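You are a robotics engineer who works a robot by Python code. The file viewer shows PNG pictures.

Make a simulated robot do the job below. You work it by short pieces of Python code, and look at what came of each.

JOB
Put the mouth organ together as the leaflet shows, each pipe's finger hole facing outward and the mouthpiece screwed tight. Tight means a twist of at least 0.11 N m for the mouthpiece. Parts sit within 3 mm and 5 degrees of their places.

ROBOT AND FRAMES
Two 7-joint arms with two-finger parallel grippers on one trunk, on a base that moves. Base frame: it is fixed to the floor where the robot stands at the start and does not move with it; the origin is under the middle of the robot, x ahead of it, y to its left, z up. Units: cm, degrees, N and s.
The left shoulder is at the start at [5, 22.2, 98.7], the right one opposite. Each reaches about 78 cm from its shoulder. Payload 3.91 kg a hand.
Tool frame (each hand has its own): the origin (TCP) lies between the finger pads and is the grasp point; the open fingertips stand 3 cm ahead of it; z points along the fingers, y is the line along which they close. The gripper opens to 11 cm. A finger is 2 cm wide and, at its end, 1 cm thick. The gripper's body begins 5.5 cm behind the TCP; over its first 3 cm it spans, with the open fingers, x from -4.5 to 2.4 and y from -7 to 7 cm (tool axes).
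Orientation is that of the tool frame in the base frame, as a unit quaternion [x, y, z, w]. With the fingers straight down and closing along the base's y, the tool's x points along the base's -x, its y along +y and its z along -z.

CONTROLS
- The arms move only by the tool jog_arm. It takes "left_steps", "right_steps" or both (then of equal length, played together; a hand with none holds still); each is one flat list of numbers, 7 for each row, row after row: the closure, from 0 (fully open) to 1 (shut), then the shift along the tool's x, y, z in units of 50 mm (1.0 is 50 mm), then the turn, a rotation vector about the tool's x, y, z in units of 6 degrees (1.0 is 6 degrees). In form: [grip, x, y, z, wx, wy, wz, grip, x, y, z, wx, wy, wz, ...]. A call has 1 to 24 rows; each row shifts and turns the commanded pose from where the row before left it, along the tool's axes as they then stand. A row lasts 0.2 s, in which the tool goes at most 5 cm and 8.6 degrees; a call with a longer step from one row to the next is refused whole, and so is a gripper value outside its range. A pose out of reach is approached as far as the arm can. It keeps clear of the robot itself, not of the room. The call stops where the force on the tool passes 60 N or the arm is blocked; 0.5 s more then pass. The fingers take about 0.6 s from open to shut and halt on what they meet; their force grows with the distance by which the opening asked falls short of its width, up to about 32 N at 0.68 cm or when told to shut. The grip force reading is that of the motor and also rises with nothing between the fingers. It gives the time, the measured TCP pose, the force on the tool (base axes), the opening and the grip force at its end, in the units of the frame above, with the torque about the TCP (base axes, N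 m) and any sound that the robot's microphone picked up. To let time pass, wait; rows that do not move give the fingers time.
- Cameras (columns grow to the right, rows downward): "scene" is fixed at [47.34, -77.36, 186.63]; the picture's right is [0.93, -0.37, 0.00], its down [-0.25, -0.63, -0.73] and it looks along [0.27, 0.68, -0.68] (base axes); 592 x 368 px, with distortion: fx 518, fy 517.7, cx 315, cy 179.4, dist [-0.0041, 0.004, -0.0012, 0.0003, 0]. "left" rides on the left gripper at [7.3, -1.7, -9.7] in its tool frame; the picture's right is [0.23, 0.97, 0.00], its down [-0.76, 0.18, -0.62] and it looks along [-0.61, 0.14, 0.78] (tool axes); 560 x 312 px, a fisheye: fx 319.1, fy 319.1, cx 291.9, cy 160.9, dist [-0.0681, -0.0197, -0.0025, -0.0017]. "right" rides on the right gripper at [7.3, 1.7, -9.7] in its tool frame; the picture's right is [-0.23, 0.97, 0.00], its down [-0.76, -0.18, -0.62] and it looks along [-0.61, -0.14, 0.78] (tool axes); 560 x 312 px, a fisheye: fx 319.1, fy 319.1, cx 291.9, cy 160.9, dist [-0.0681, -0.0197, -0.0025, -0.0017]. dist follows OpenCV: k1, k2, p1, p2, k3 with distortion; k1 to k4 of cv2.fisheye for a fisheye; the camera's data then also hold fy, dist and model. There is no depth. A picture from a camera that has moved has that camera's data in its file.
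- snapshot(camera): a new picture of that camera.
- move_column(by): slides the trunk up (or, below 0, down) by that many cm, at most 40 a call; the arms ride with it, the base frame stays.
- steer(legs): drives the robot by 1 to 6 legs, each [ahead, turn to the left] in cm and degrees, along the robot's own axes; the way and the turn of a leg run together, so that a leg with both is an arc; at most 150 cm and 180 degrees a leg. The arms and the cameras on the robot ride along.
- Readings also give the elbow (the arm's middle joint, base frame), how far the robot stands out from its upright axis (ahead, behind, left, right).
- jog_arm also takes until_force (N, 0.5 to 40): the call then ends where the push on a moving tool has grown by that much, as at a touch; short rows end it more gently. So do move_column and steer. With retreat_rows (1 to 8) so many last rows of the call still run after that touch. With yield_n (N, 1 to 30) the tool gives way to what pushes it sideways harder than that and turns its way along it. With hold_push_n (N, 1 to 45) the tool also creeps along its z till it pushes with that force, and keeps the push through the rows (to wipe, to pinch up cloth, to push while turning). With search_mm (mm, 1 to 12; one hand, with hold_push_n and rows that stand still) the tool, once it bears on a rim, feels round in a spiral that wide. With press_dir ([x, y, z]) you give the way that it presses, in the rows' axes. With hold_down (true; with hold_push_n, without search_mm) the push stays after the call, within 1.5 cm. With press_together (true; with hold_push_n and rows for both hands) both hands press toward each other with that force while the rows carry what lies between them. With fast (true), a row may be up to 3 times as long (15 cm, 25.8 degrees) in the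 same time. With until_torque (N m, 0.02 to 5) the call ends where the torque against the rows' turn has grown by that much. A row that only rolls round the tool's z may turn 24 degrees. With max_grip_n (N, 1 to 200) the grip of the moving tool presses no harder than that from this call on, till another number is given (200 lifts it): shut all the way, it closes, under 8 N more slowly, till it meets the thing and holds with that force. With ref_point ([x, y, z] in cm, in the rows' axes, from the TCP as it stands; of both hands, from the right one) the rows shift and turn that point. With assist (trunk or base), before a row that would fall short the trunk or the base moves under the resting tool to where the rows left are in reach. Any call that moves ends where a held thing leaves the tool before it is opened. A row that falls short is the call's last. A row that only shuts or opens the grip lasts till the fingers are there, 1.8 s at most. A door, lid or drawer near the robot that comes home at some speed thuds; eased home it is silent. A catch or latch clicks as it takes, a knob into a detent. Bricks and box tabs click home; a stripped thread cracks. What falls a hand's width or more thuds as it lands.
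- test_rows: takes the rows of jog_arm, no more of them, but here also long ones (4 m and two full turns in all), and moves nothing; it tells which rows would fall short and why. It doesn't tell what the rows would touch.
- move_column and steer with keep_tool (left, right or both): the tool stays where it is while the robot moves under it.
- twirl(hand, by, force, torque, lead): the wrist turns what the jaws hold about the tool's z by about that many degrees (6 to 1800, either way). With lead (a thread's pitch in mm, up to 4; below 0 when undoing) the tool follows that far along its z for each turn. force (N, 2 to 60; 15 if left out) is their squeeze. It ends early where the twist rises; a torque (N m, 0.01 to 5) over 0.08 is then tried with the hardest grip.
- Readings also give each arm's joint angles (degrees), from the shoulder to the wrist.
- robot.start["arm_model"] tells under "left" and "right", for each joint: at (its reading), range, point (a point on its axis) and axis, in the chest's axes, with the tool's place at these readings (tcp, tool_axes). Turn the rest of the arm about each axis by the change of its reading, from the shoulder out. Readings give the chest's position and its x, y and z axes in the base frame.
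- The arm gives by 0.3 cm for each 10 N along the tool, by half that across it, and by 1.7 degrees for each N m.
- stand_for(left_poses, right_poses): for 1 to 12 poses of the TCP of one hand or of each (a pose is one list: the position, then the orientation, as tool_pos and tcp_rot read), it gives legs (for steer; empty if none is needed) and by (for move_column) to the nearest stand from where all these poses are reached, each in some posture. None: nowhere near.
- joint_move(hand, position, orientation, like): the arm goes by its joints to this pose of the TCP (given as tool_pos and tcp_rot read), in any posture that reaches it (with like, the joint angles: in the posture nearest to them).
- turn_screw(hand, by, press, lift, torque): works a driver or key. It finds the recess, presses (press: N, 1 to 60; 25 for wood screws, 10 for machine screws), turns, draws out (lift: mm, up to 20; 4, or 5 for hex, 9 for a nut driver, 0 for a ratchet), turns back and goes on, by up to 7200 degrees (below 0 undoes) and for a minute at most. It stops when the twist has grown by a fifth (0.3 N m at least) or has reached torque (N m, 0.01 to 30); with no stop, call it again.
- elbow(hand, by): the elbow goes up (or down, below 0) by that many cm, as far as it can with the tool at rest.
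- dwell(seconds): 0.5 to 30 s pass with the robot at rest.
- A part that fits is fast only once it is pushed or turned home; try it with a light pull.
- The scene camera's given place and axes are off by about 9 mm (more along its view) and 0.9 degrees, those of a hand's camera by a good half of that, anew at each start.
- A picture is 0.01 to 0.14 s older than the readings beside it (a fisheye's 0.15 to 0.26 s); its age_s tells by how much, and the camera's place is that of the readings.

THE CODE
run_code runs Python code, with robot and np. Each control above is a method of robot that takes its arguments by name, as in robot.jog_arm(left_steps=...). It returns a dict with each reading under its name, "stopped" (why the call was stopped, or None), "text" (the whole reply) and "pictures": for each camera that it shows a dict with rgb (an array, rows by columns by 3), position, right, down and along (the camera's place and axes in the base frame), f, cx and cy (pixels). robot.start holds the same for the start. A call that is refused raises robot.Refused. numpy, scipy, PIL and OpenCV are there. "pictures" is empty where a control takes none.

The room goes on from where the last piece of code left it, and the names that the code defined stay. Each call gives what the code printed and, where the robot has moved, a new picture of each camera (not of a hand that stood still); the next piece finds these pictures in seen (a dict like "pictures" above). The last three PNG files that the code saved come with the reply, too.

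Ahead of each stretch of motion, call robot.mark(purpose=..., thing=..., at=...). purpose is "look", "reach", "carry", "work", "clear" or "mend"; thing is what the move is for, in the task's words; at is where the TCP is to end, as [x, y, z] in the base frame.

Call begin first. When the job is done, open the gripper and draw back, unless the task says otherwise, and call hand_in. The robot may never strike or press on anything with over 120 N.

Request:
begin()

```text
The code runs in /workdir/runs/start0.
time: 0.0
left_tool_pos: [24.62, 51.22, 98.96]
left_tcp_rot: [0.0, 1.0, 0.0, 0.0]
left_ft_force: [1.0, 0.1, -0.1]
left_ft_torque: [0.0, 0.02, 0.01]
left_grip_width: 11.0
left_grip_force: 0.1
left_joint angles: [34.1, 128.8, -27.8, 102.3, 123.4, -94.6, -6.9]
left_elbow: [-3.65, 45.91, 114.61]
right_tool_pos: [46.06, -6.61, 99.18]
right_tcp_rot: [0.0, 1.0, 0.0, -0.001]
right_ft_force: [0.2, -1.1, -0.4]
right_ft_torque: [-0.05, -0.02, 0.0]
right_grip_width: 10.99
right_grip_force: 0.1
right_joint angles: [104.5, 17.5, -73.1, 77.6, -80.2, 113.4, -115.8]
right_elbow: [33.07, -29.39, 106.23]
trunk travel left (down, up): [-22.9, 25.4]
robot x, y, heading: [0.21, -0.36, 0.2]
stands out: [50.6, 29.3, 58.1, 36.3]
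chest position: [0.0, 0.03, 98.72]
chest axes: [[1.0, 0.0, 0.0], [0.0, 1.0, 0.0], [0.0, 0.0, 1.0]]
at 0 s; pictures: scene, right, left
```

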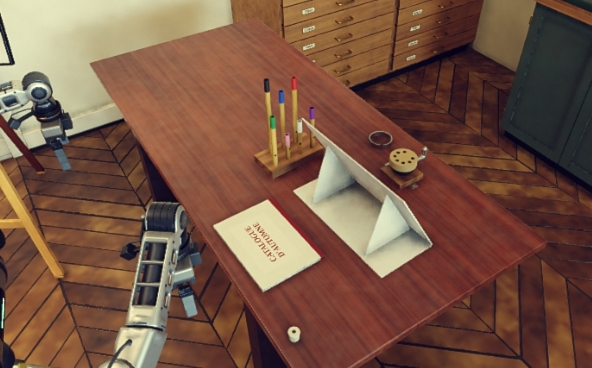

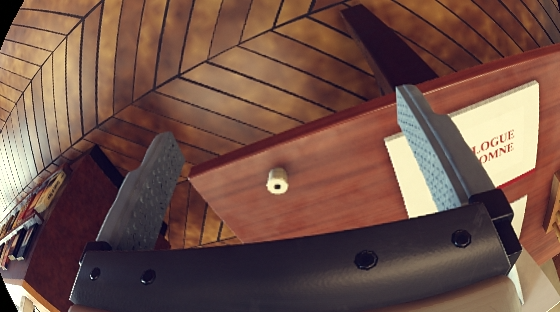

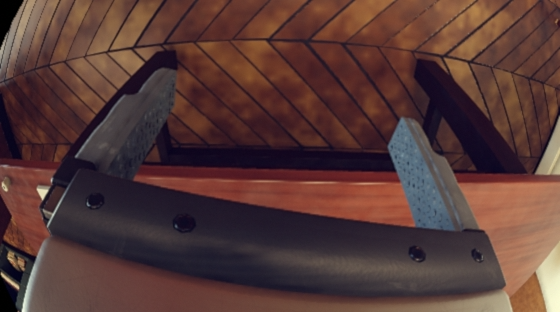

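```python
import cv2, numpy as np
from PIL import Image
s=robot.start
print(s.keys())
for k,p in s['pictures'].items():
    print(k,{a:(b if a!='rgb' else b.shape) for a,b in p.items()})
print(s['arm_model'])
def save(rgb,name,box=None,k=3):
    if box: rgb=rgb[box[1]:box[3],box[0]:box[2]]
    Image.fromarray(cv2.resize(rgb,None,fx=k,fy=k,interpolation=cv2.INTER_CUBIC)).save(name)
sc=s['pictures']['scene']
save(sc['rgb'],'a.png',None,2.5)
save(sc['rgb'],'b.png',(235,60,345,190),8)
save(sc['rgb'],'c.png',(350,115,450,205),10)
```

```text
dict_keys(['stopped', 'text', 'time', 'left_tool_pos', 'left_tcp_rot', 'left_ft_force', 'left_ft_torque', 'left_grip_width', 'left_grip_force', 'left_joint angles', 'left_elbow', 'right_tool_pos', 'right_tcp_rot', 'right_ft_force', 'right_ft_torque', 'right_grip_width', 'right_grip_force', 'right_joint angles', 'right_elbow', 'trunk travel left (down, up)', 'robot x, y, heading', 'stands out', 'chest position', 'chest axes', 'pictures', 'arm_model'])
scene {'position': array([ 47.34, -77.36, 186.63]), 'right': array([ 0.9291, -0.3699,  0.    ]), 'down': array([-0.2514, -0.6316, -0.7334]), 'along': array([ 0.2713,  0.6814, -0.6798]), 'f': 518.0, 'cx': 315.0, 'cy': 179.4, 'fy': 517.7, 'dist': array([-0.0041,  0.004 , -0.0012,  0.0003,  0.    ]), 'model': 'radial', 'age_s': 0.113, 'rgb': (368, 592, 3)}
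right {'position': array([ 38.74,  -4.98, 108.99]), 'right': array([2.288e-01, 9.735e-01, 8.000e-04]), 'down': array([ 0.7613, -0.1794,  0.6231]), 'along': array([ 0.6067, -0.1419, -0.7822]), 'f': 319.1, 'cx': 291.9, 'cy': 160.9, 'fy': 319.1, 'dist': array([-0.0681, -0.0197, -0.0025, -0.0017]), 'model': 'fisheye', 'age_s': 0.178, 'rgb': (312, 560, 3)}
left {'position': array([ 17.43,  49.41, 108.7 ]), 'right': array([-2.281e-01,  9.736e-01,  9.000e-04]), 'down': array([0.7614, 0.1778, 0.6234]), 'along': array([ 0.6068,  0.1428, -0.7819]), 'f': 319.1, 'cx': 291.9, 'cy': 160.9, 'fy': 319.1, 'dist': array([-0.0681, -0.0197, -0.0025, -0.0017]), 'model': 'fisheye', 'age_s': 0.233, 'rgb': (312, 560, 3)}
{'left': {'at': [34.07, 128.84, -27.78, 102.25, 123.41, -94.56, -6.91], 'range': [[-66.0, 170.0], [-23.0, 147.0], [-147.0, 147.0], [2.0, 144.0], [-164.0, 164.0], [-115.0, 115.0], [-172.0, 172.0]], 'point': [[5.0, 15.78, 0.0], [5.0, 22.22, 0.0], [1.86, 29.18, 4.64], [-3.58, 45.99, 15.85], [5.25, 48.74, 17.69], [24.63, 51.1, 19.26], [24.63, 51.1, 13.76]], 'axis': [[0.0, -1.0, 0.0], [0.8284, 0.0, 0.5602], [0.3513, -0.7789, -0.5195], [-0.0001, 0.5549, -0.8319], [-0.9895, -0.1204, -0.0802], [0.1208, -0.9927, -0.0003], [-0.0007, -0.0004, 1.0]], 'slides': [False, False, False, False, False, False, False], 'tcp': [24.64, 51.11, 0.26], 'tool_axes': [[-1.0, -0.0004, -0.0007], [-0.0004, 1.0, 0.0004], [0.0007, 0.0004, -1.0]]}, 'right': {'at': [104.47, 17.49, -73.08, 77.62, -80.15, 113.36, -115.75], 'range': [[-66.0, 170.0], [-23.0, 147.0], [-147.0, 147.0], [2.0, 144.0], [-164.0, 164.0], [-115.0, 115.0], [-172.0, 172.0]], 'point': [[5.0, -15.78, 0.0], [5.0, -22.22, 0.0], [13.25, -24.91, 2.13], [32.89, -29.34, 7.8], [38.29, -22.7, 11.77], [46.1, -6.51, 19.54], [46.1, -6.51, 14.04]], 'axis':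 [[0.0, -1.0, 0.0], [0.2499, 0.0, -0.9683], [0.9235, -0.3005, 0.2384], [-0.3238, -0.2777, 0.9045], [0.3989, 0.8268, 0.3966], [-0.9007, 0.4345, 0.0001], [0.0, 0.0001, -1.0]], 'slides': [False, False, False, False, False, False, False], 'tcp': [46.1, -6.51, 0.54], 'tool_axes': [[-1.0, 0.0001, 0.0], [0.0001, 1.0, 0.0001], [0.0, 0.0001, -1.0]]}}
at 0 s; pictures: a.png, b.png, c.png
```

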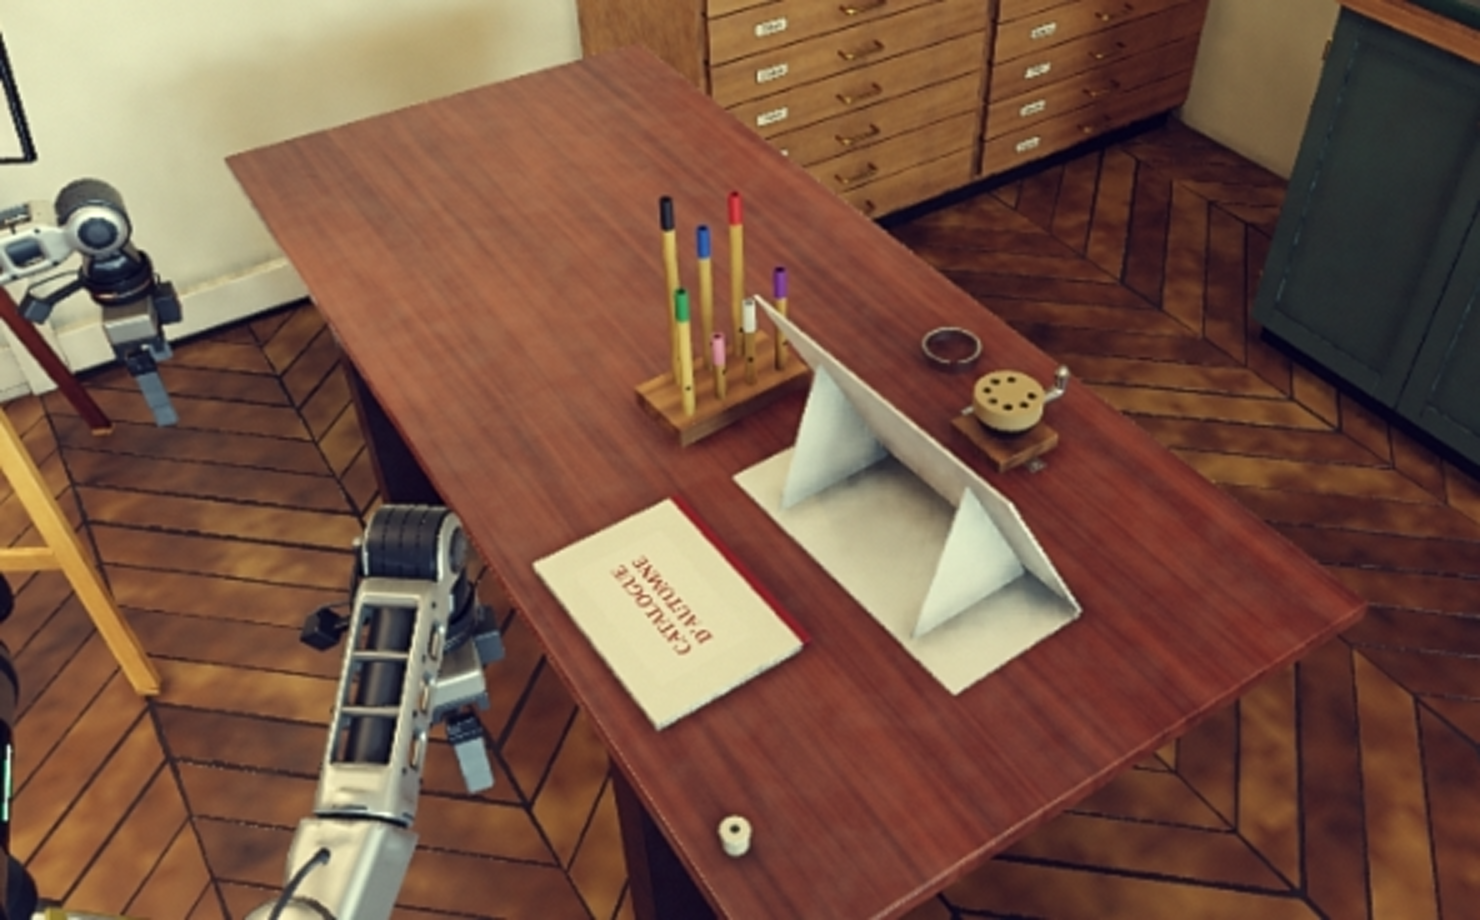

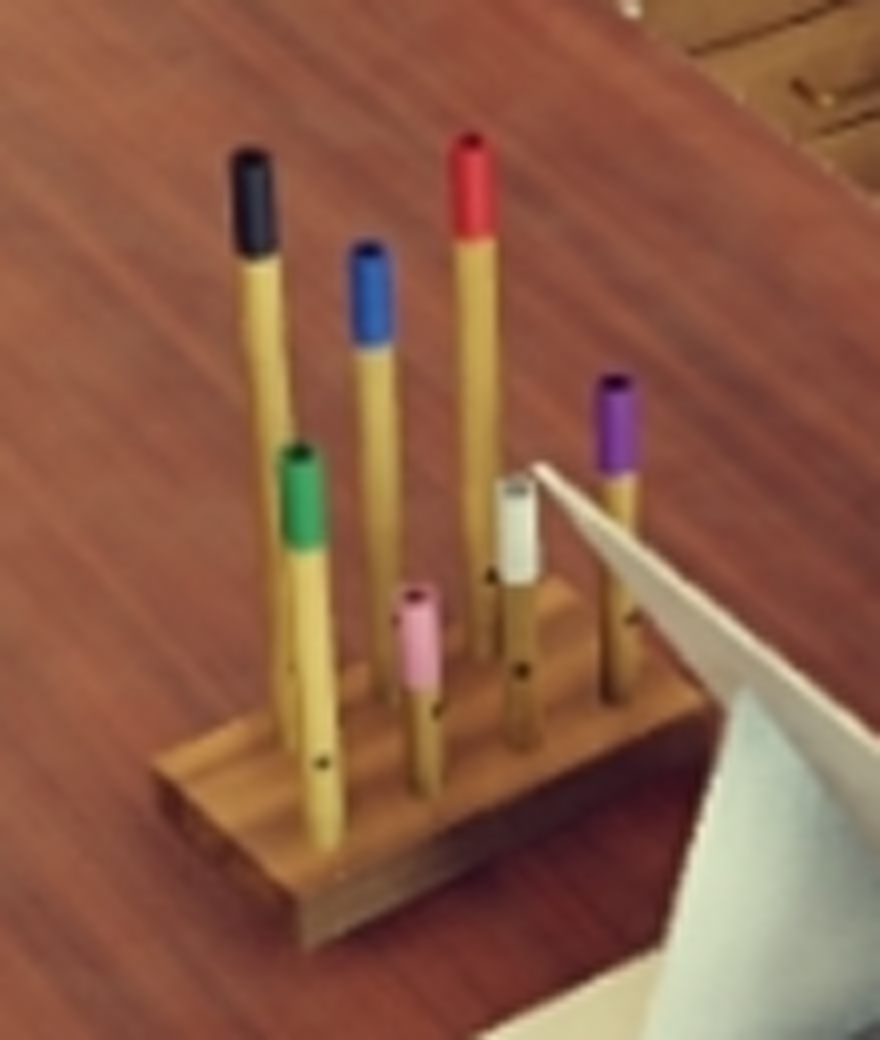

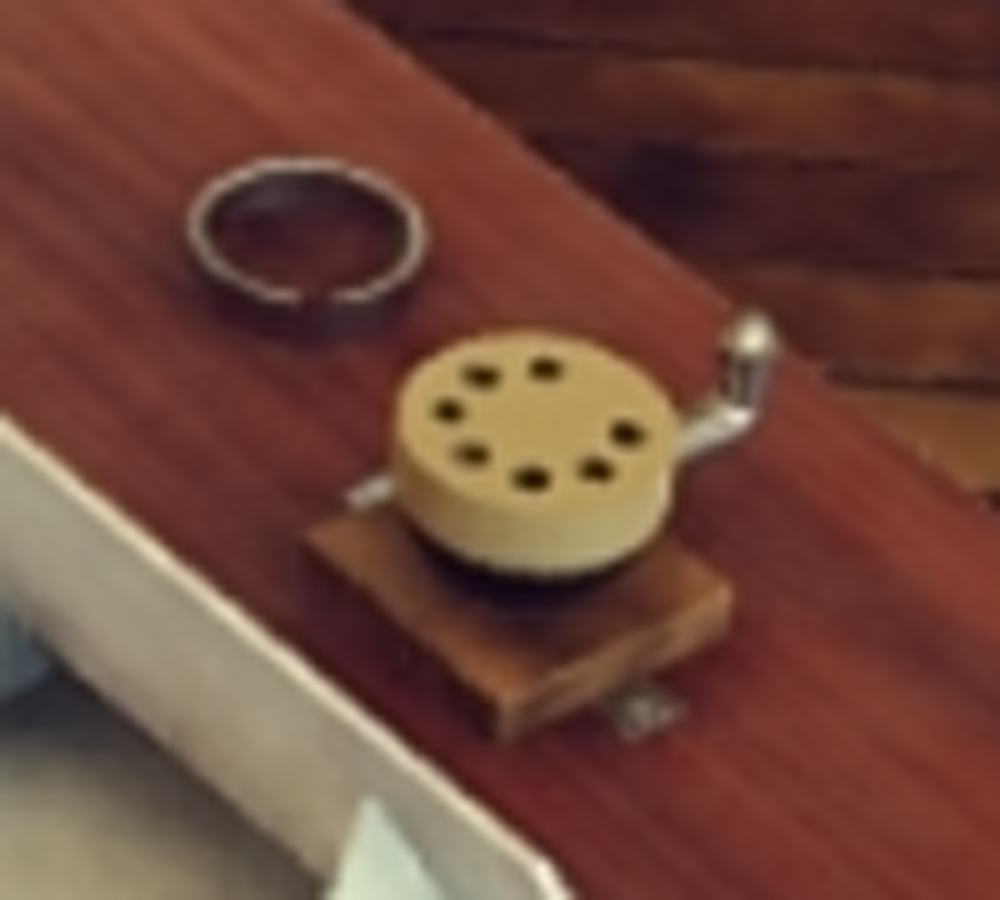

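```python
from scipy.spatial.transform import Rotation as Rot
def K(p): return np.array([[p['f'],0,p['cx']],[0,p.get('fy',p['f']),p['cy']],[0,0,1.]])
def Rc(p): return np.stack([p['right'],p['down'],p['along']],1)
def ray(p,uv):
    pt=np.array(uv,float).reshape(-1,1,2)
    if p['model']=='fisheye': n=cv2.fisheye.undistortPoints(pt,K(p),np.array(p['dist'],float))
    else: n=cv2.undistortPoints(pt,K(p),np.array(p['dist'],float))
    n=n.reshape(-1,2); d=np.c_[n,np.ones(len(n))]@Rc(p).T
    d/=np.linalg.norm(d,axis=1)[:,None]
    return d[0] if np.ndim(uv)==1 else d
def proj(p,X):
    X=np.array(X,float); c=(X.reshape(-1,3)-p['position'])@Rc(p)
    if p['model']=='fisheye':
        r=np.hypot(c[:,0],c[:,1]); th=np.arctan2(r,c[:,2]); k=p['dist']
        td=th*(1+k[0]*th**2+k[1]*th**4+k[2]*th**6+k[3]*th**8)
        uv=np.c_[p['f']*td*c[:,0]/np.maximum(r,1e-9)+p['cx'],p['fy']*td*c[:,1]/np.maximum(r,1e-9)+p['cy']]
    else:
        uv=cv2.projectPoints(c.reshape(-1,1,3),np.zeros(3),np.zeros(3),K(p),np.array(p['dist'],float))[0].reshape(-1,2)
    return uv[0] if X.ndim==1 else uv
def onz(p,uv,z):
    d=ray(p,uv); 
    if d.ndim==1: return p['position']+d*(z-p['position'][2])/d[2]
    return p['position']+d*((z-p['position'][2])/d[:,2])[:,None]
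def tri(obs):
    A=np.zeros((3,3));b=np.zeros(3)
    for p,uv in obs:
        d=ray(p,uv);M=np.eye(3)-np.outer(d,d);A+=M;b+=M@p['position']
    X=np.linalg.solve(A,b)
    return X,[np.round(proj(p,X)-uv,1) for p,uv in obs]
np.set_printoptions(precision=2,suppress=True,linewidth=160)
R0=s['pictures']['right'];L0=s['pictures']['left']
print('mouthpiece top',tri([(sc,(294,331.5)),(R0,(277.5,186.5))]))
print('book corner',tri([(sc,(263.5,291)),(R0,(385,137.5))]))
print('book corner',tri([(sc,(213.5,226.5)),(R0,(537,81))]))
save(R0['rgb'],'a.png',None,2.5);save(L0['rgb'],'b.png',None,2.5)
```

```text
mouthpiece top (array([ 67.37, -14.12,  76.48]), [array([ 1. , -2.1]), array([-2.7, -2.7])])
book corner (array([64.5 ,  1.67, 73.68]), [array([ 0.7, -2.2]), array([-3.3, -2.7])])
book corner (array([57.03, 25.72, 77.17]), [array([-0.9, -2.4]), array([-3.9, -1. ])])
at 0 s; pictures: a.png, b.png
```

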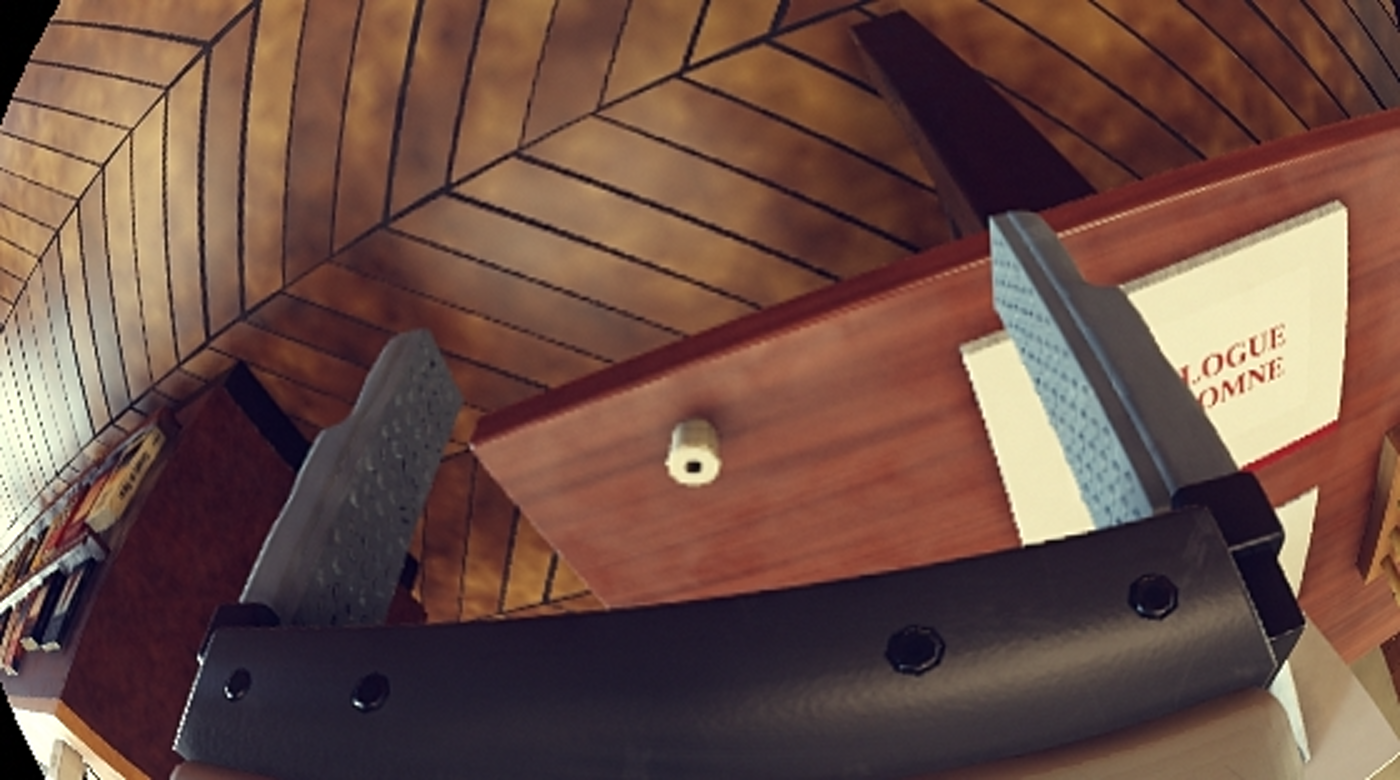

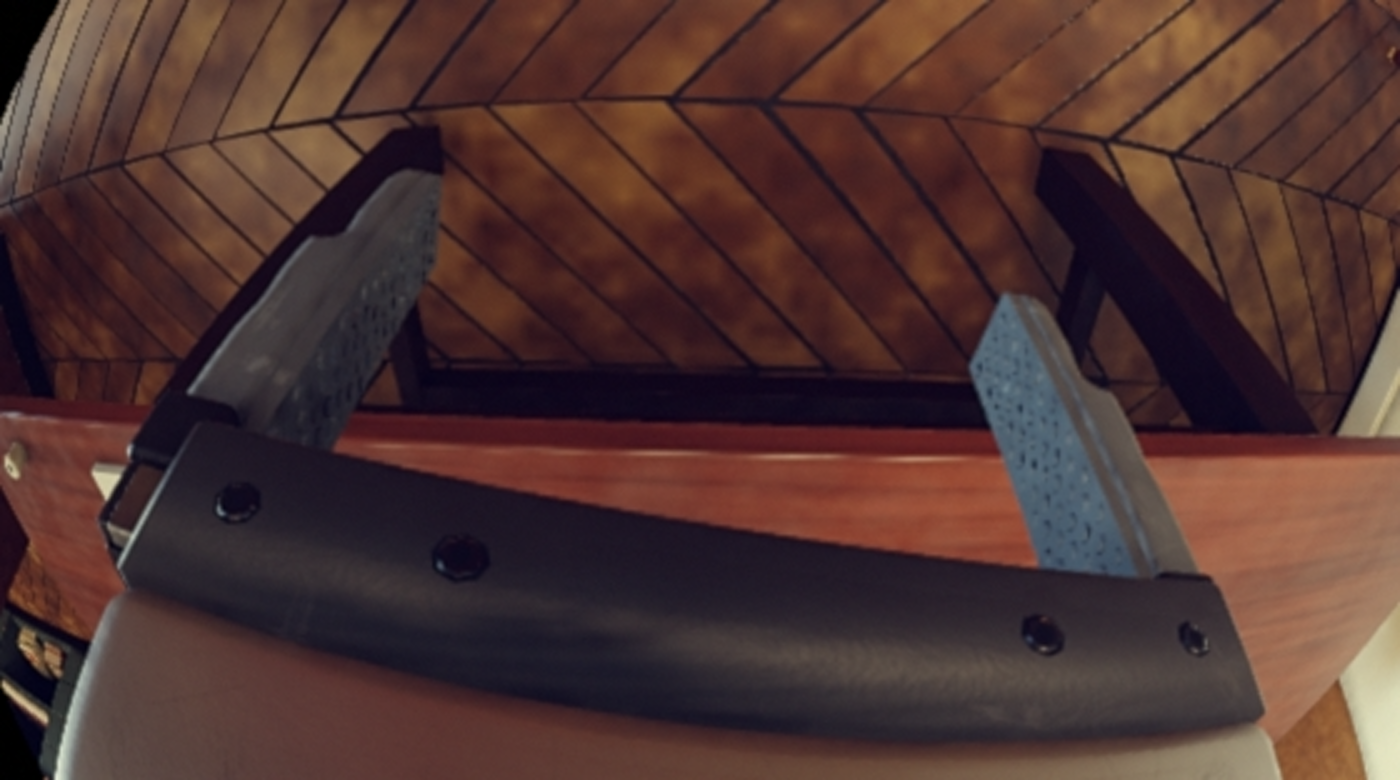

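```python
ZT=73.5
for n,uv in dict(c1=(90,63),c2=(254,18),c3=(547,241),e=(348,367),e2=(291,367),ring=(380.5,140),chestbase=(400.5,189),rack1=(273.5,179),rack2=(254.5,160),st1=(293.5,191),st2=(382,277.5),st3=(432.5,245),mp=(294,338)).items():
    print(n,onz(sc,uv,ZT))
print('corner by right',onz(R0,(189,177),ZT))
for n,uv in dict(dr1=(472,45),dr2=(352,90),cab1=(503,132),cab2=(591,190),wall1=(125,124),wall2=(15,158),wall3=(515,72),easel=(60,278),easel2=(41,173)).items():
    print(n,onz(sc,uv,0))
for n,uv in dict(bk1=(97,145),bk2=(123,178),bk3=(167,224),leg=(352,8)).items():
    print(n,onz(R0,uv,0))
# top-down maps
def topdown(p,z,xr,yr,res):
    xs=np.arange(xr[1],xr[0],-res);ys=np.arange(yr[1],yr[0],-res)
    X,Y=np.meshgrid(xs,ys,indexing='ij');P=np.c_[X.ravel(),Y.ravel(),np.full(X.size,z)]
    uv=proj(p,P);c=(P-p['position'])@Rc(p);bad=c[:,2]/np.linalg.norm(c,axis=1)<0.35
    uv[bad]=-10
    return cv2.remap(p['rgb'],uv[:,0].reshape(X.shape).astype('f4'),uv[:,1].reshape(X.shape).astype('f4'),cv2.INTER_CUBIC)
def grid(im,xr,yr,res,st):
    im=im.copy()
    for x in np.arange(np.ceil(xr[0]/st)*st,xr[1],st):
        r=int((xr[1]-x)/res);cv2.line(im,(0,r),(im.shape[1],r),(0,255,255),1);cv2.putText(im,'%g'%x,(0,r-2),0,0.4,(255,255,255))
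    for y in np.arange(np.ceil(yr[0]/st)*st,yr[1],st):
        c=int((yr[1]-y)/res);cv2.line(im,(c,0),(c,im.shape[0]),(0,255,255),1);cv2.putText(im,'%g'%y,(c+2,12),0,0.4,(255,255,255))
    return im
xr=(-60,320);yr=(-220,260)
for p,n in((sc,'a'),(R0,'b'),(L0,'c')):
    Image.fromarray(grid(topdown(p,0,xr,yr,.5),xr,yr,.5,50)).save(n+'.png')
```

```text
c1 [ 30.64 138.8   73.5 ]
c2 [107.55 153.69  73.5 ]
c3 [144.3  -12.45  73.5 ]
e [ 75.95 -26.11  73.5 ]
e2 [ 63.71 -21.24  73.5 ]
ring [121.29  46.41  73.5 ]
chestbase [115.86  21.93  73.5 ]
rack1 [80.16 41.15 73.5 ]
rack2 [77.2  52.41 73.5 ]
st1 [84.24 33.55 73.5 ]
st2 [94.84 -6.39 73.5 ]
st3 [113.25  -1.63  73.5 ]
mp [ 66.9  -14.51  73.5 ]
corner by right [ 65.71 -27.69  73.5 ]
dr1 [282.91 202.11   0.  ]
dr2 [175.88 180.38   0.  ]
cab1 [239.66 106.87   0.  ]
cab2 [251.75  49.12   0.  ]
wall1 [ 34.05 197.17   0.  ]
wall2 [-26.54 187.41   0.  ]
wall3 [288.49 159.36   0.  ]
easel [-6.13 91.78  0.  ]
easel2 [-13.23 168.78   0.  ]
bk1 [  91.16 -116.89    0.  ]
bk2 [ 114.17 -113.08    0.  ]
bk3 [ 151.83 -104.92    0.  ]
leg [62.55 10.76  0.  ]
at 0 s; pictures: a.png, b.png, c.png
```

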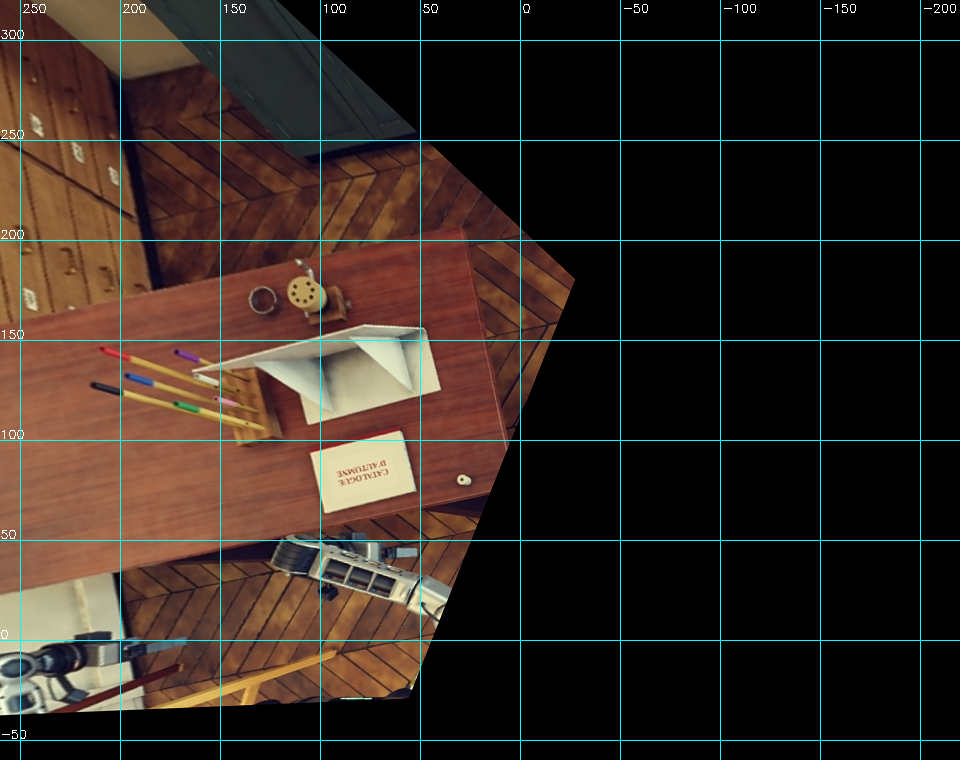

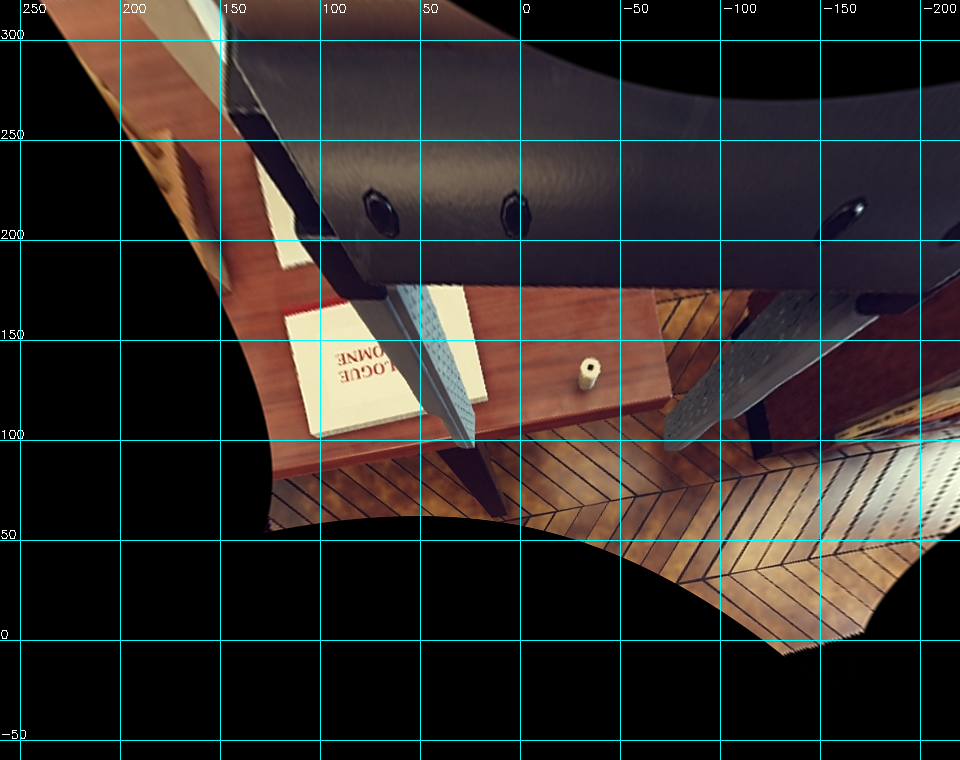

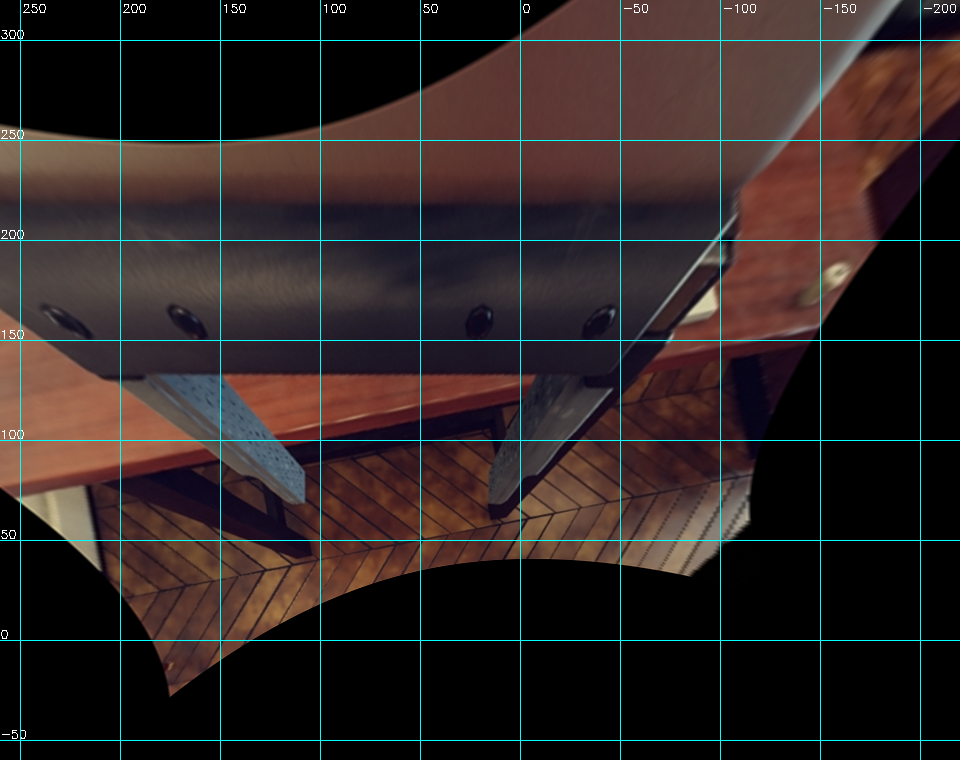

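```python
ST=dict(robot.start)
def upd(r,show=True,hands=('left','right')):
    ST.update({k:v for k,v in r.items() if k!='pictures'})
    if show: print(r['text'])
    return r
def pose(h): return np.array(ST[h+'_tool_pos'],float),Rot.from_quat(ST[h+'_tcp_rot'])
robot.mark(purpose='reach',thing='mouthpiece',at=[61,-8,99])
r=upd(robot.steer(legs=[[0,-63],[10,0]]))
```

```text
time: 4.1
left_tool_pos: [61.22, -7.33, 98.83]
left_tcp_rot: [0.521, 0.853, -0.001, 0.0]
left_ft_force: [-0.6, 0.3, -0.3]
left_ft_torque: [0.0, -0.01, -0.03]
left_grip_width: 11.0
left_grip_force: 0.0
left_joint angles: [34.1, 128.8, -27.8, 102.2, 123.4, -94.6, -6.9]
left_elbow: [43.45, 15.72, 114.67]
right_tool_pos: [19.71, -52.7, 99.25]
right_tcp_rot: [0.521, 0.853, 0.0, 0.0]
right_ft_force: [0.8, 0.0, 0.2]
right_ft_torque: [0.0, 0.01, 0.0]
right_grip_width: 10.99
right_grip_force: 0.0
right_joint angles: [104.5, 17.5, -73.1, 77.6, -80.1, 113.4, -115.8]
right_elbow: [-6.94, -51.47, 106.68]
trunk travel left (down, up): [-22.9, 25.4]
robot x, y, heading: [4.68, -8.68, -63.1]
stands out: [50.7, 29.3, 58.1, 36.3]
chest position: [4.52, -8.76, 98.62]
chest axes: [[0.4555, -0.8902, -0.0002], [0.8902, 0.4555, 0.0], [0.0001, -0.0001, 1.0]]
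at 4 s; pictures: scene, right, left
```

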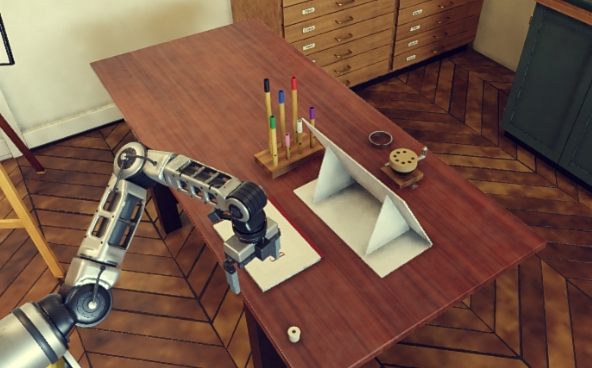

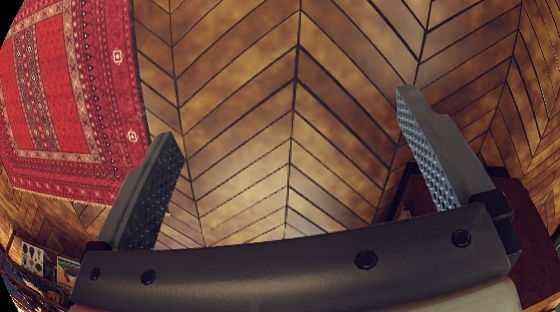

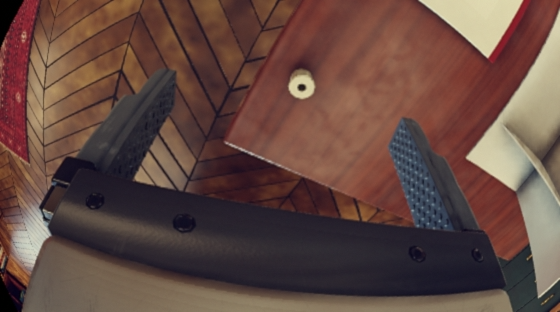

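```python
L1=seen['left'];R1=seen['right'];S1=seen['scene']
save(L1['rgb'],'a.png',(275,55,330,110),14)
save(R0['rgb'],'b.png',(250,155,305,210),14)
print(tri([(L1,(301.5,87.2)),(R0,(277.2,186.5))]))
print(tri([(L1,(301.5,87.2)),(sc,(293.5,331))]))
print(tri([(L1,(301.5,87.2)),(R0,(277.2,186.5)),(L0,(4.5,185.5))]))
print('corner',tri([(L1,(223,141)),(R0,(189,177))]))
print('st2',tri([(L1,(466,158)),(sc,(382,277.5))]))
print('book',tri([(L1,(489,59)),(sc,(320.5,258.5))]))
xr=(-100,250);yr=(-280,100)
Image.fromarray(np.hstack([grid(topdown(p,0,xr,yr,.5),xr,yr,.5,50) for p in (L1,R1)])).save('c.png')
```

```text
(array([ 66.94, -13.02,  77.27]), [array([-3.2,  5.1]), array([ 4.4, -2.3])])
(array([ 67.46, -13.24,  74.58]), [array([-1.6, -1. ]), array([ 0.8, -0.5])])
(array([ 67.69, -13.45,  75.7 ]), [array([-1.1,  5.4]), array([ 3. , -5.6]), array([-0.2,  1.2])])
corner (array([ 65.09, -26.81,  73.95]), [array([-1.6,  3.3]), array([ 2.5, -2. ])])
st2 (array([95.89, -5.03, 72.36]), [array([-3.6, -1.4]), array([ 0.8, -2.4])])
book (array([83.01,  7.18, 72.81]), [array([-6.6, -2.2]), array([ 1.2, -3.6])])
at 4 s; pictures: a.png, b.png, c.png
```

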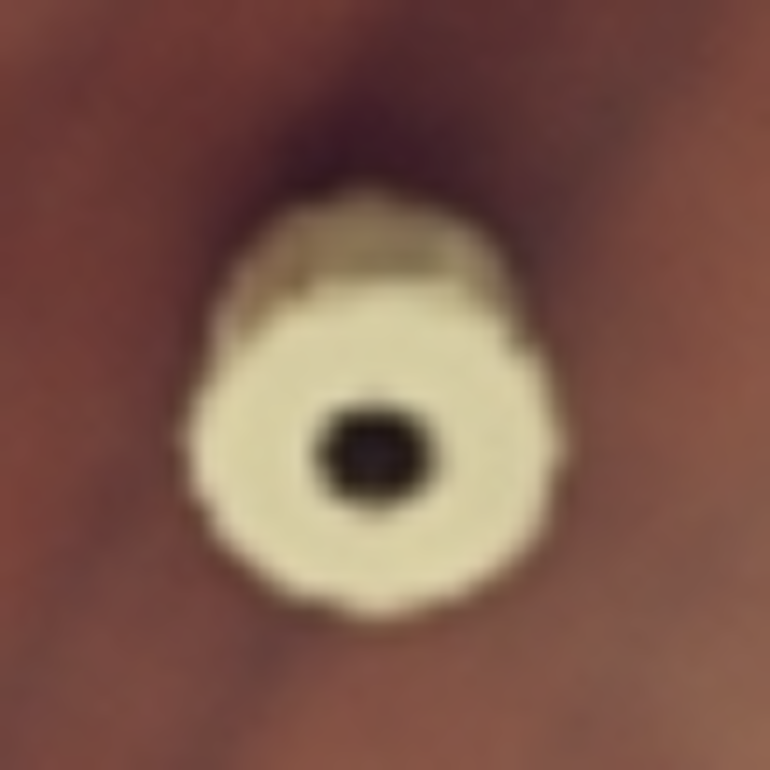

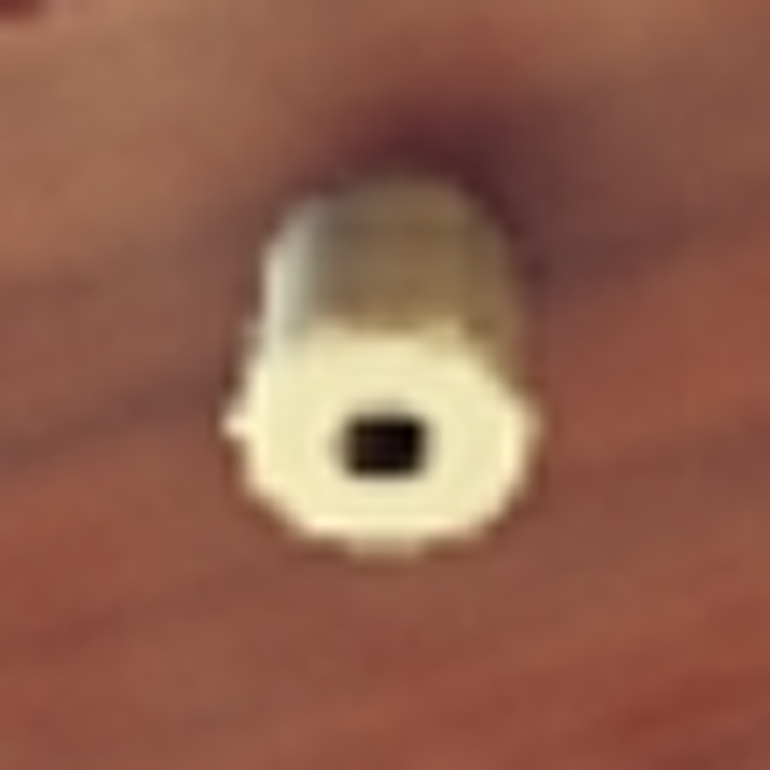

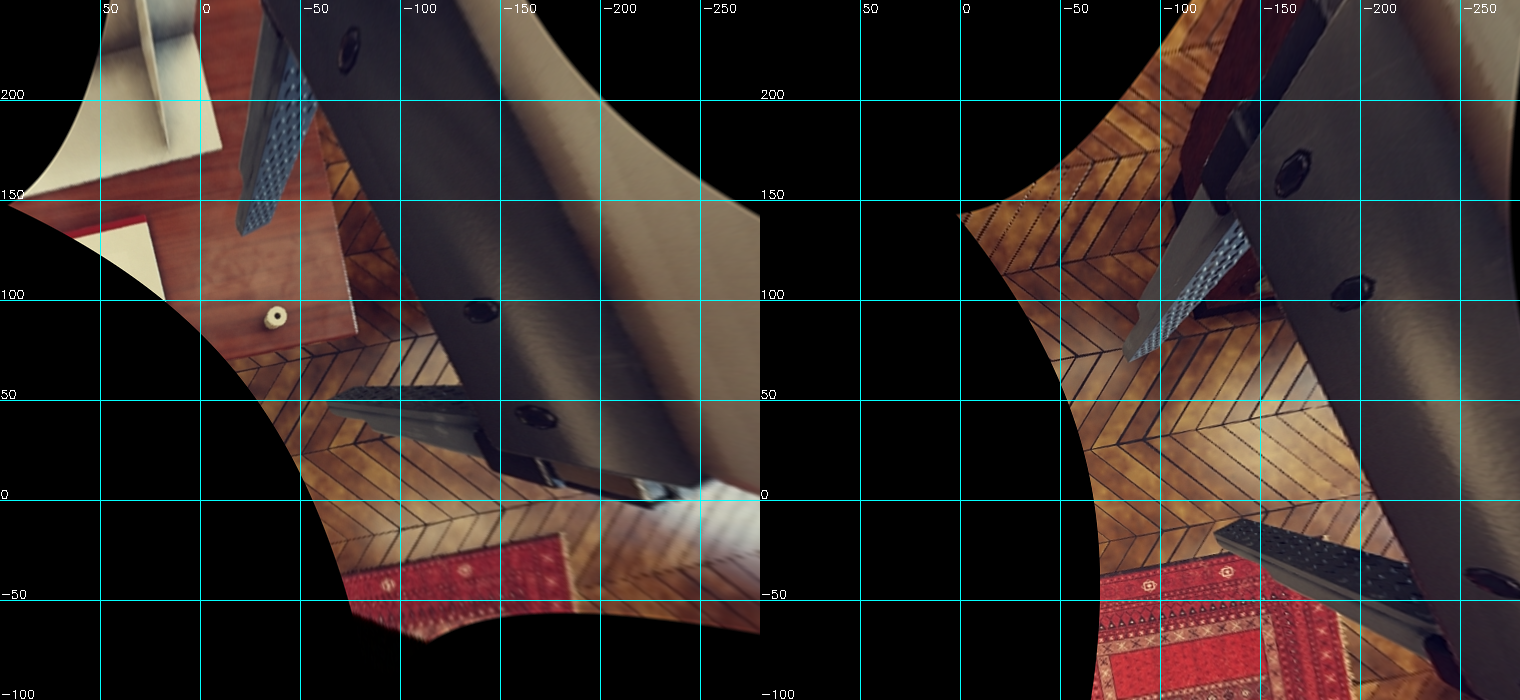

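```python
from scipy.spatial.transform import Slerp
from scipy.ndimage import gaussian_filter1d
def down(yaw): return Rot.from_euler('z',yaw,degrees=True)*Rot.from_quat([0,1,0,0])
GR={'left':0.,'right':0.}
def cl(w): return float(np.clip(1-w/11.,0,1))
def path(p0,R0_,wps,v=4.,w=7.5,n=None,smooth=0.06):
    P=[np.array(p0,float)];Rs=[R0_]
    for p,R in wps:
        P.append(P[-1] if p is None else np.array(p,float));Rs.append(Rs[-1] if R is None else R)
    c=[max(np.linalg.norm(P[i+1]-P[i])/v,np.degrees((Rs[i].inv()*Rs[i+1]).magnitude())/w,1e-4) for i in range(len(P)-1)]
    T=np.r_[0,np.cumsum(c)]
    if n is None: n=max(1,int(np.ceil(T[-1]-1e-6)))+(1 if T[-1]>1.5 else 0)
    wt=np.ones(n)
    if n>=3 and n-1>=T[-1]-1e-6: wt[0]=wt[-1]=.5
    t=np.clip(np.cumsum(wt)/wt.sum()*T[-1],0,T[-1])
    P=np.array(P);PP=np.stack([np.interp(t,T,P[:,k]) for k in range(3)],1)
    RR=Slerp(T,Rot.concatenate(Rs))(t)
    return PP,[RR[i] for i in range(n)]
def torows(p0,R0_,PP,RR,g):
    rows=[];p,R=p0,R0_
    g=np.broadcast_to(g,(len(PP),))
    for q,Q,gi in zip(PP,RR,g):
        rows.append([float(gi)]+list(R.inv().apply(q-p)/5)+list(np.degrees((R.inv()*Q).as_rotvec())/6));p,R=q,Q
    return rows
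def plan(h,wps,width=None,v=4.,w=7.5,n=None,start=None):
    p0,R0_=start or pose(h);PP,RR=path(p0,R0_,wps,v,w,n)
    return torows(p0,R0_,PP,RR,GR[h] if width is None else cl(width))
def flat(rows): return [float(x) for r in rows for x in r]
def run(h,rows,show=True,**kw):
    for i in range(0,len(rows),24):
        r=upd(robot.jog_arm(**{h+'_steps':flat(rows[i:i+24])},**kw),False)
        if r['stopped']: break
    GR[h]=rows[-1][0]
    if show: brief(r,h)
    return r
def brief(r,h):
    o='right' if h=='left' else 'left'
    print('\n'.join(l for l in r['text'].split('\n') if not l.startswith((o+'_','chest axes','stands','trunk travel','at '))))
def go(h,wps,width=None,v=4.,w=7.5,n=None,show=True,**kw): return run(h,plan(h,wps,width,v,w,n),show,**kw)
def test(h,wps,n=20,start=None):
    r=robot.test_rows(**{h+'_steps':flat(plan(h,wps,n=n))});print(r['text']);return r
VIEWS={}
def snap(h,name):
    r=robot.snapshot(camera=h);p=dict(r['pictures'][h])
    if h!='scene':
        p['tp'],p['tR']=pose(h);p['hand']=h;p['width']=ST[h+'_grip_width']
    VIEWS[name]=p;return p
snap('left','L1');snap('right','R1')
test('left',[([67.5,-13.4,84],down(-63))])
```

```text
every row is in reach
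at 4 s; pictures: scene
```

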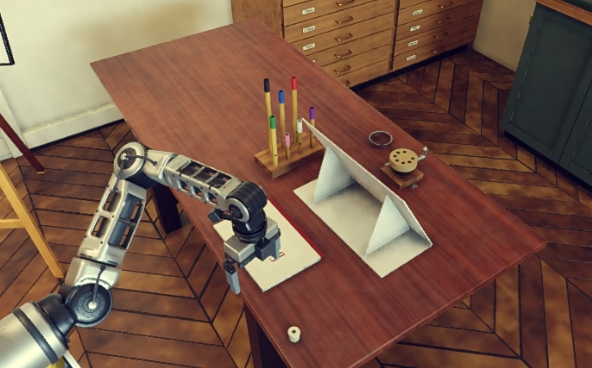

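```python
robot.mark(purpose='reach',thing='mouthpiece',at=[67.5,-13.4,82.5])
go('left',[([67.5,-13.4,82.5],down(-63))],width=5.5)
p=snap('left','L2');save(p['rgb'],'a.png',None,2.5)
```

```text
time: 5.8
left_tool_pos: [67.57, -13.49, 82.67]
left_tcp_rot: [0.521, 0.853, 0.0, -0.001]
left_ft_force: [0.4, 0.1, -0.6]
left_ft_torque: [0.01, -0.02, 0.0]
left_grip_width: 5.51
left_grip_force: 0.0
left_joint angles: [16.4, 106.6, -26.7, 95.4, 105.2, -79.2, -2.2]
left_elbow: [51.83, 10.26, 106.43]
left joints allow a turn about the tool's z of: [170.0, -200.0]
robot x, y, heading: [4.7, -8.73, -63.1]
chest position: [4.53, -8.79, 98.61]
at 6 s; pictures: scene, left, a.png
```

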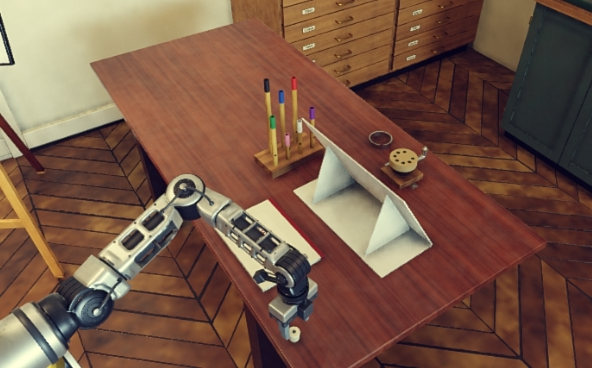

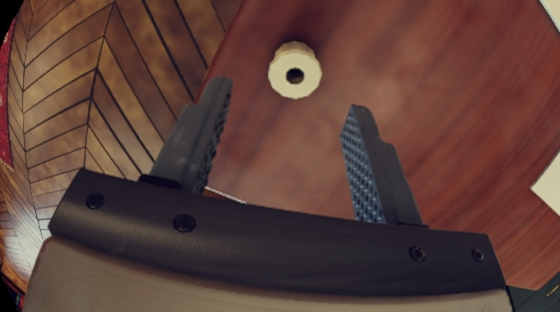

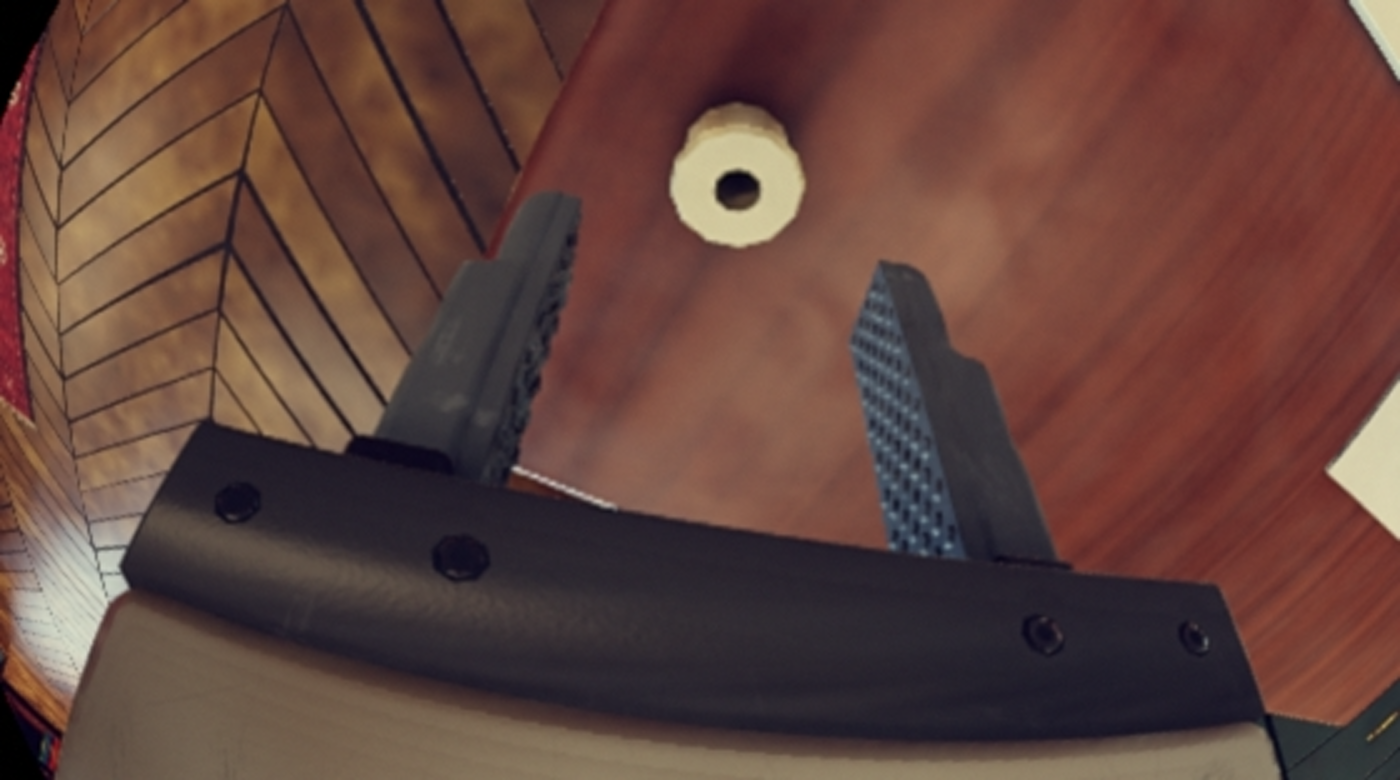

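```python
def toolcam(p):
    q=dict(p);Ri=p['tR'].inv()
    q['position']=Ri.apply(p['position']-p['tp'])
    for k in('right','down','along'): q[k]=Ri.apply(p[k])
    return q
def crop(p,box,k,pts=None,ticks=10,gain=1.):
    rgb=p['rgb'] if isinstance(p,dict) else p
    im=cv2.resize(rgb[box[1]:box[3],box[0]:box[2]],None,fx=k,fy=k,interpolation=cv2.INTER_CUBIC)
    im=(255*(np.clip(im,0,255)/255.)**(1/gain)).astype('u1').copy()
    f=lambda u,v:(int(round((u-box[0]+.5)*k-.5)),int(round((v-box[1]+.5)*k-.5)))
    if ticks:
        for u in range(-(-box[0]//ticks)*ticks,box[2],ticks):
            c=f(u,0)[0];cv2.line(im,(c,0),(c,6),(255,255,0),1);cv2.putText(im,str(u),(c-10,17),0,0.35,(255,255,0))
        for v in range(-(-box[1]//ticks)*ticks,box[3],ticks):
            c=f(0,v)[1];cv2.line(im,(0,c),(6,c),(255,255,0),1);cv2.putText(im,str(v),(8,c+4),0,0.35,(255,255,0))
    if pts is not None:
        for u,v in np.array(pts).reshape(-1,2): cv2.circle(im,f(u,v),1 if len(pts)>30 else 2,(0,255,0),-1)
    return im
def sheet(ims,name,cols=None):
    cols=cols or len(ims);H=max(i.shape[0] for i in ims);W=max(i.shape[1] for i in ims)
    out=np.zeros((H*-(-len(ims)//cols),W*cols,3),'u1')
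    for j,i in enumerate(ims): out[j//cols*H:j//cols*H+i.shape[0],j%cols*W:j%cols*W+i.shape[1]]=i
    Image.fromarray(out).save(name)
ims=[]
for n in('L1','L2','R1'):
    p=VIEWS[n];q=toolcam(p);w=p['width']/2
    print(n,q['position'],q['right'],q['down'],q['along'])
    for sg in(-1,1):
        uv=proj(q,[[1,sg*w,3],[-1,sg*w,3],[1,sg*(w+1),3],[1,sg*w,0],[-1,sg*w,0]]);print(uv[:3].round(1).tolist())
        c=uv[:2].mean(0).astype(int);ims.append(crop(p,(c[0]-30,c[1]-35,c[0]+30,c[1]+35),7,uv,gain=1.5))
sheet([ims[i] for i in(0,2,4,1,3,5)],'a.png',3)
sheet([crop(VIEWS['L2'],(260,32,330,105),12)],'b.png')
print(tri([(VIEWS['L1'],(301.4,87.1)),(VIEWS['L2'],(294.6,75.6))]))
```

```text
L1 [ 7.24 -1.7  -9.89] [ 0.23  0.97 -0.  ] [-0.76  0.18 -0.62] [-0.61  0.14  0.78]
[[179.1, 74.3], [177.1, 111.2], [159.7, 71.7]]
[[404.5, 120.4], [389.5, 151.7], [420.8, 124.9]]
L2 [ 7.37 -1.61 -9.8 ] [ 0.23  0.97 -0.  ] [-0.76  0.18 -0.62] [-0.61  0.14  0.78]
[[233.7, 85.6], [228.1, 122.5], [212.2, 82.0]]
[[351.4, 109.9], [338.4, 143.7], [370.8, 114.6]]
R1 [ 7.22  1.53 -9.66] [-0.23  0.97  0.  ] [-0.76 -0.18 -0.62] [-0.61 -0.14  0.78]
[[180.6, 121.9], [195.8, 153.7], [164.0, 126.5]]
[[409.2, 75.4], [411.0, 112.6], [428.8, 72.8]]
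(array([ 69.44, -15.08,  69.18]), [array([-0.2,  0.1]), array([ 0.4, -0.2])])
at 6 s; pictures: a.png, b.png
```

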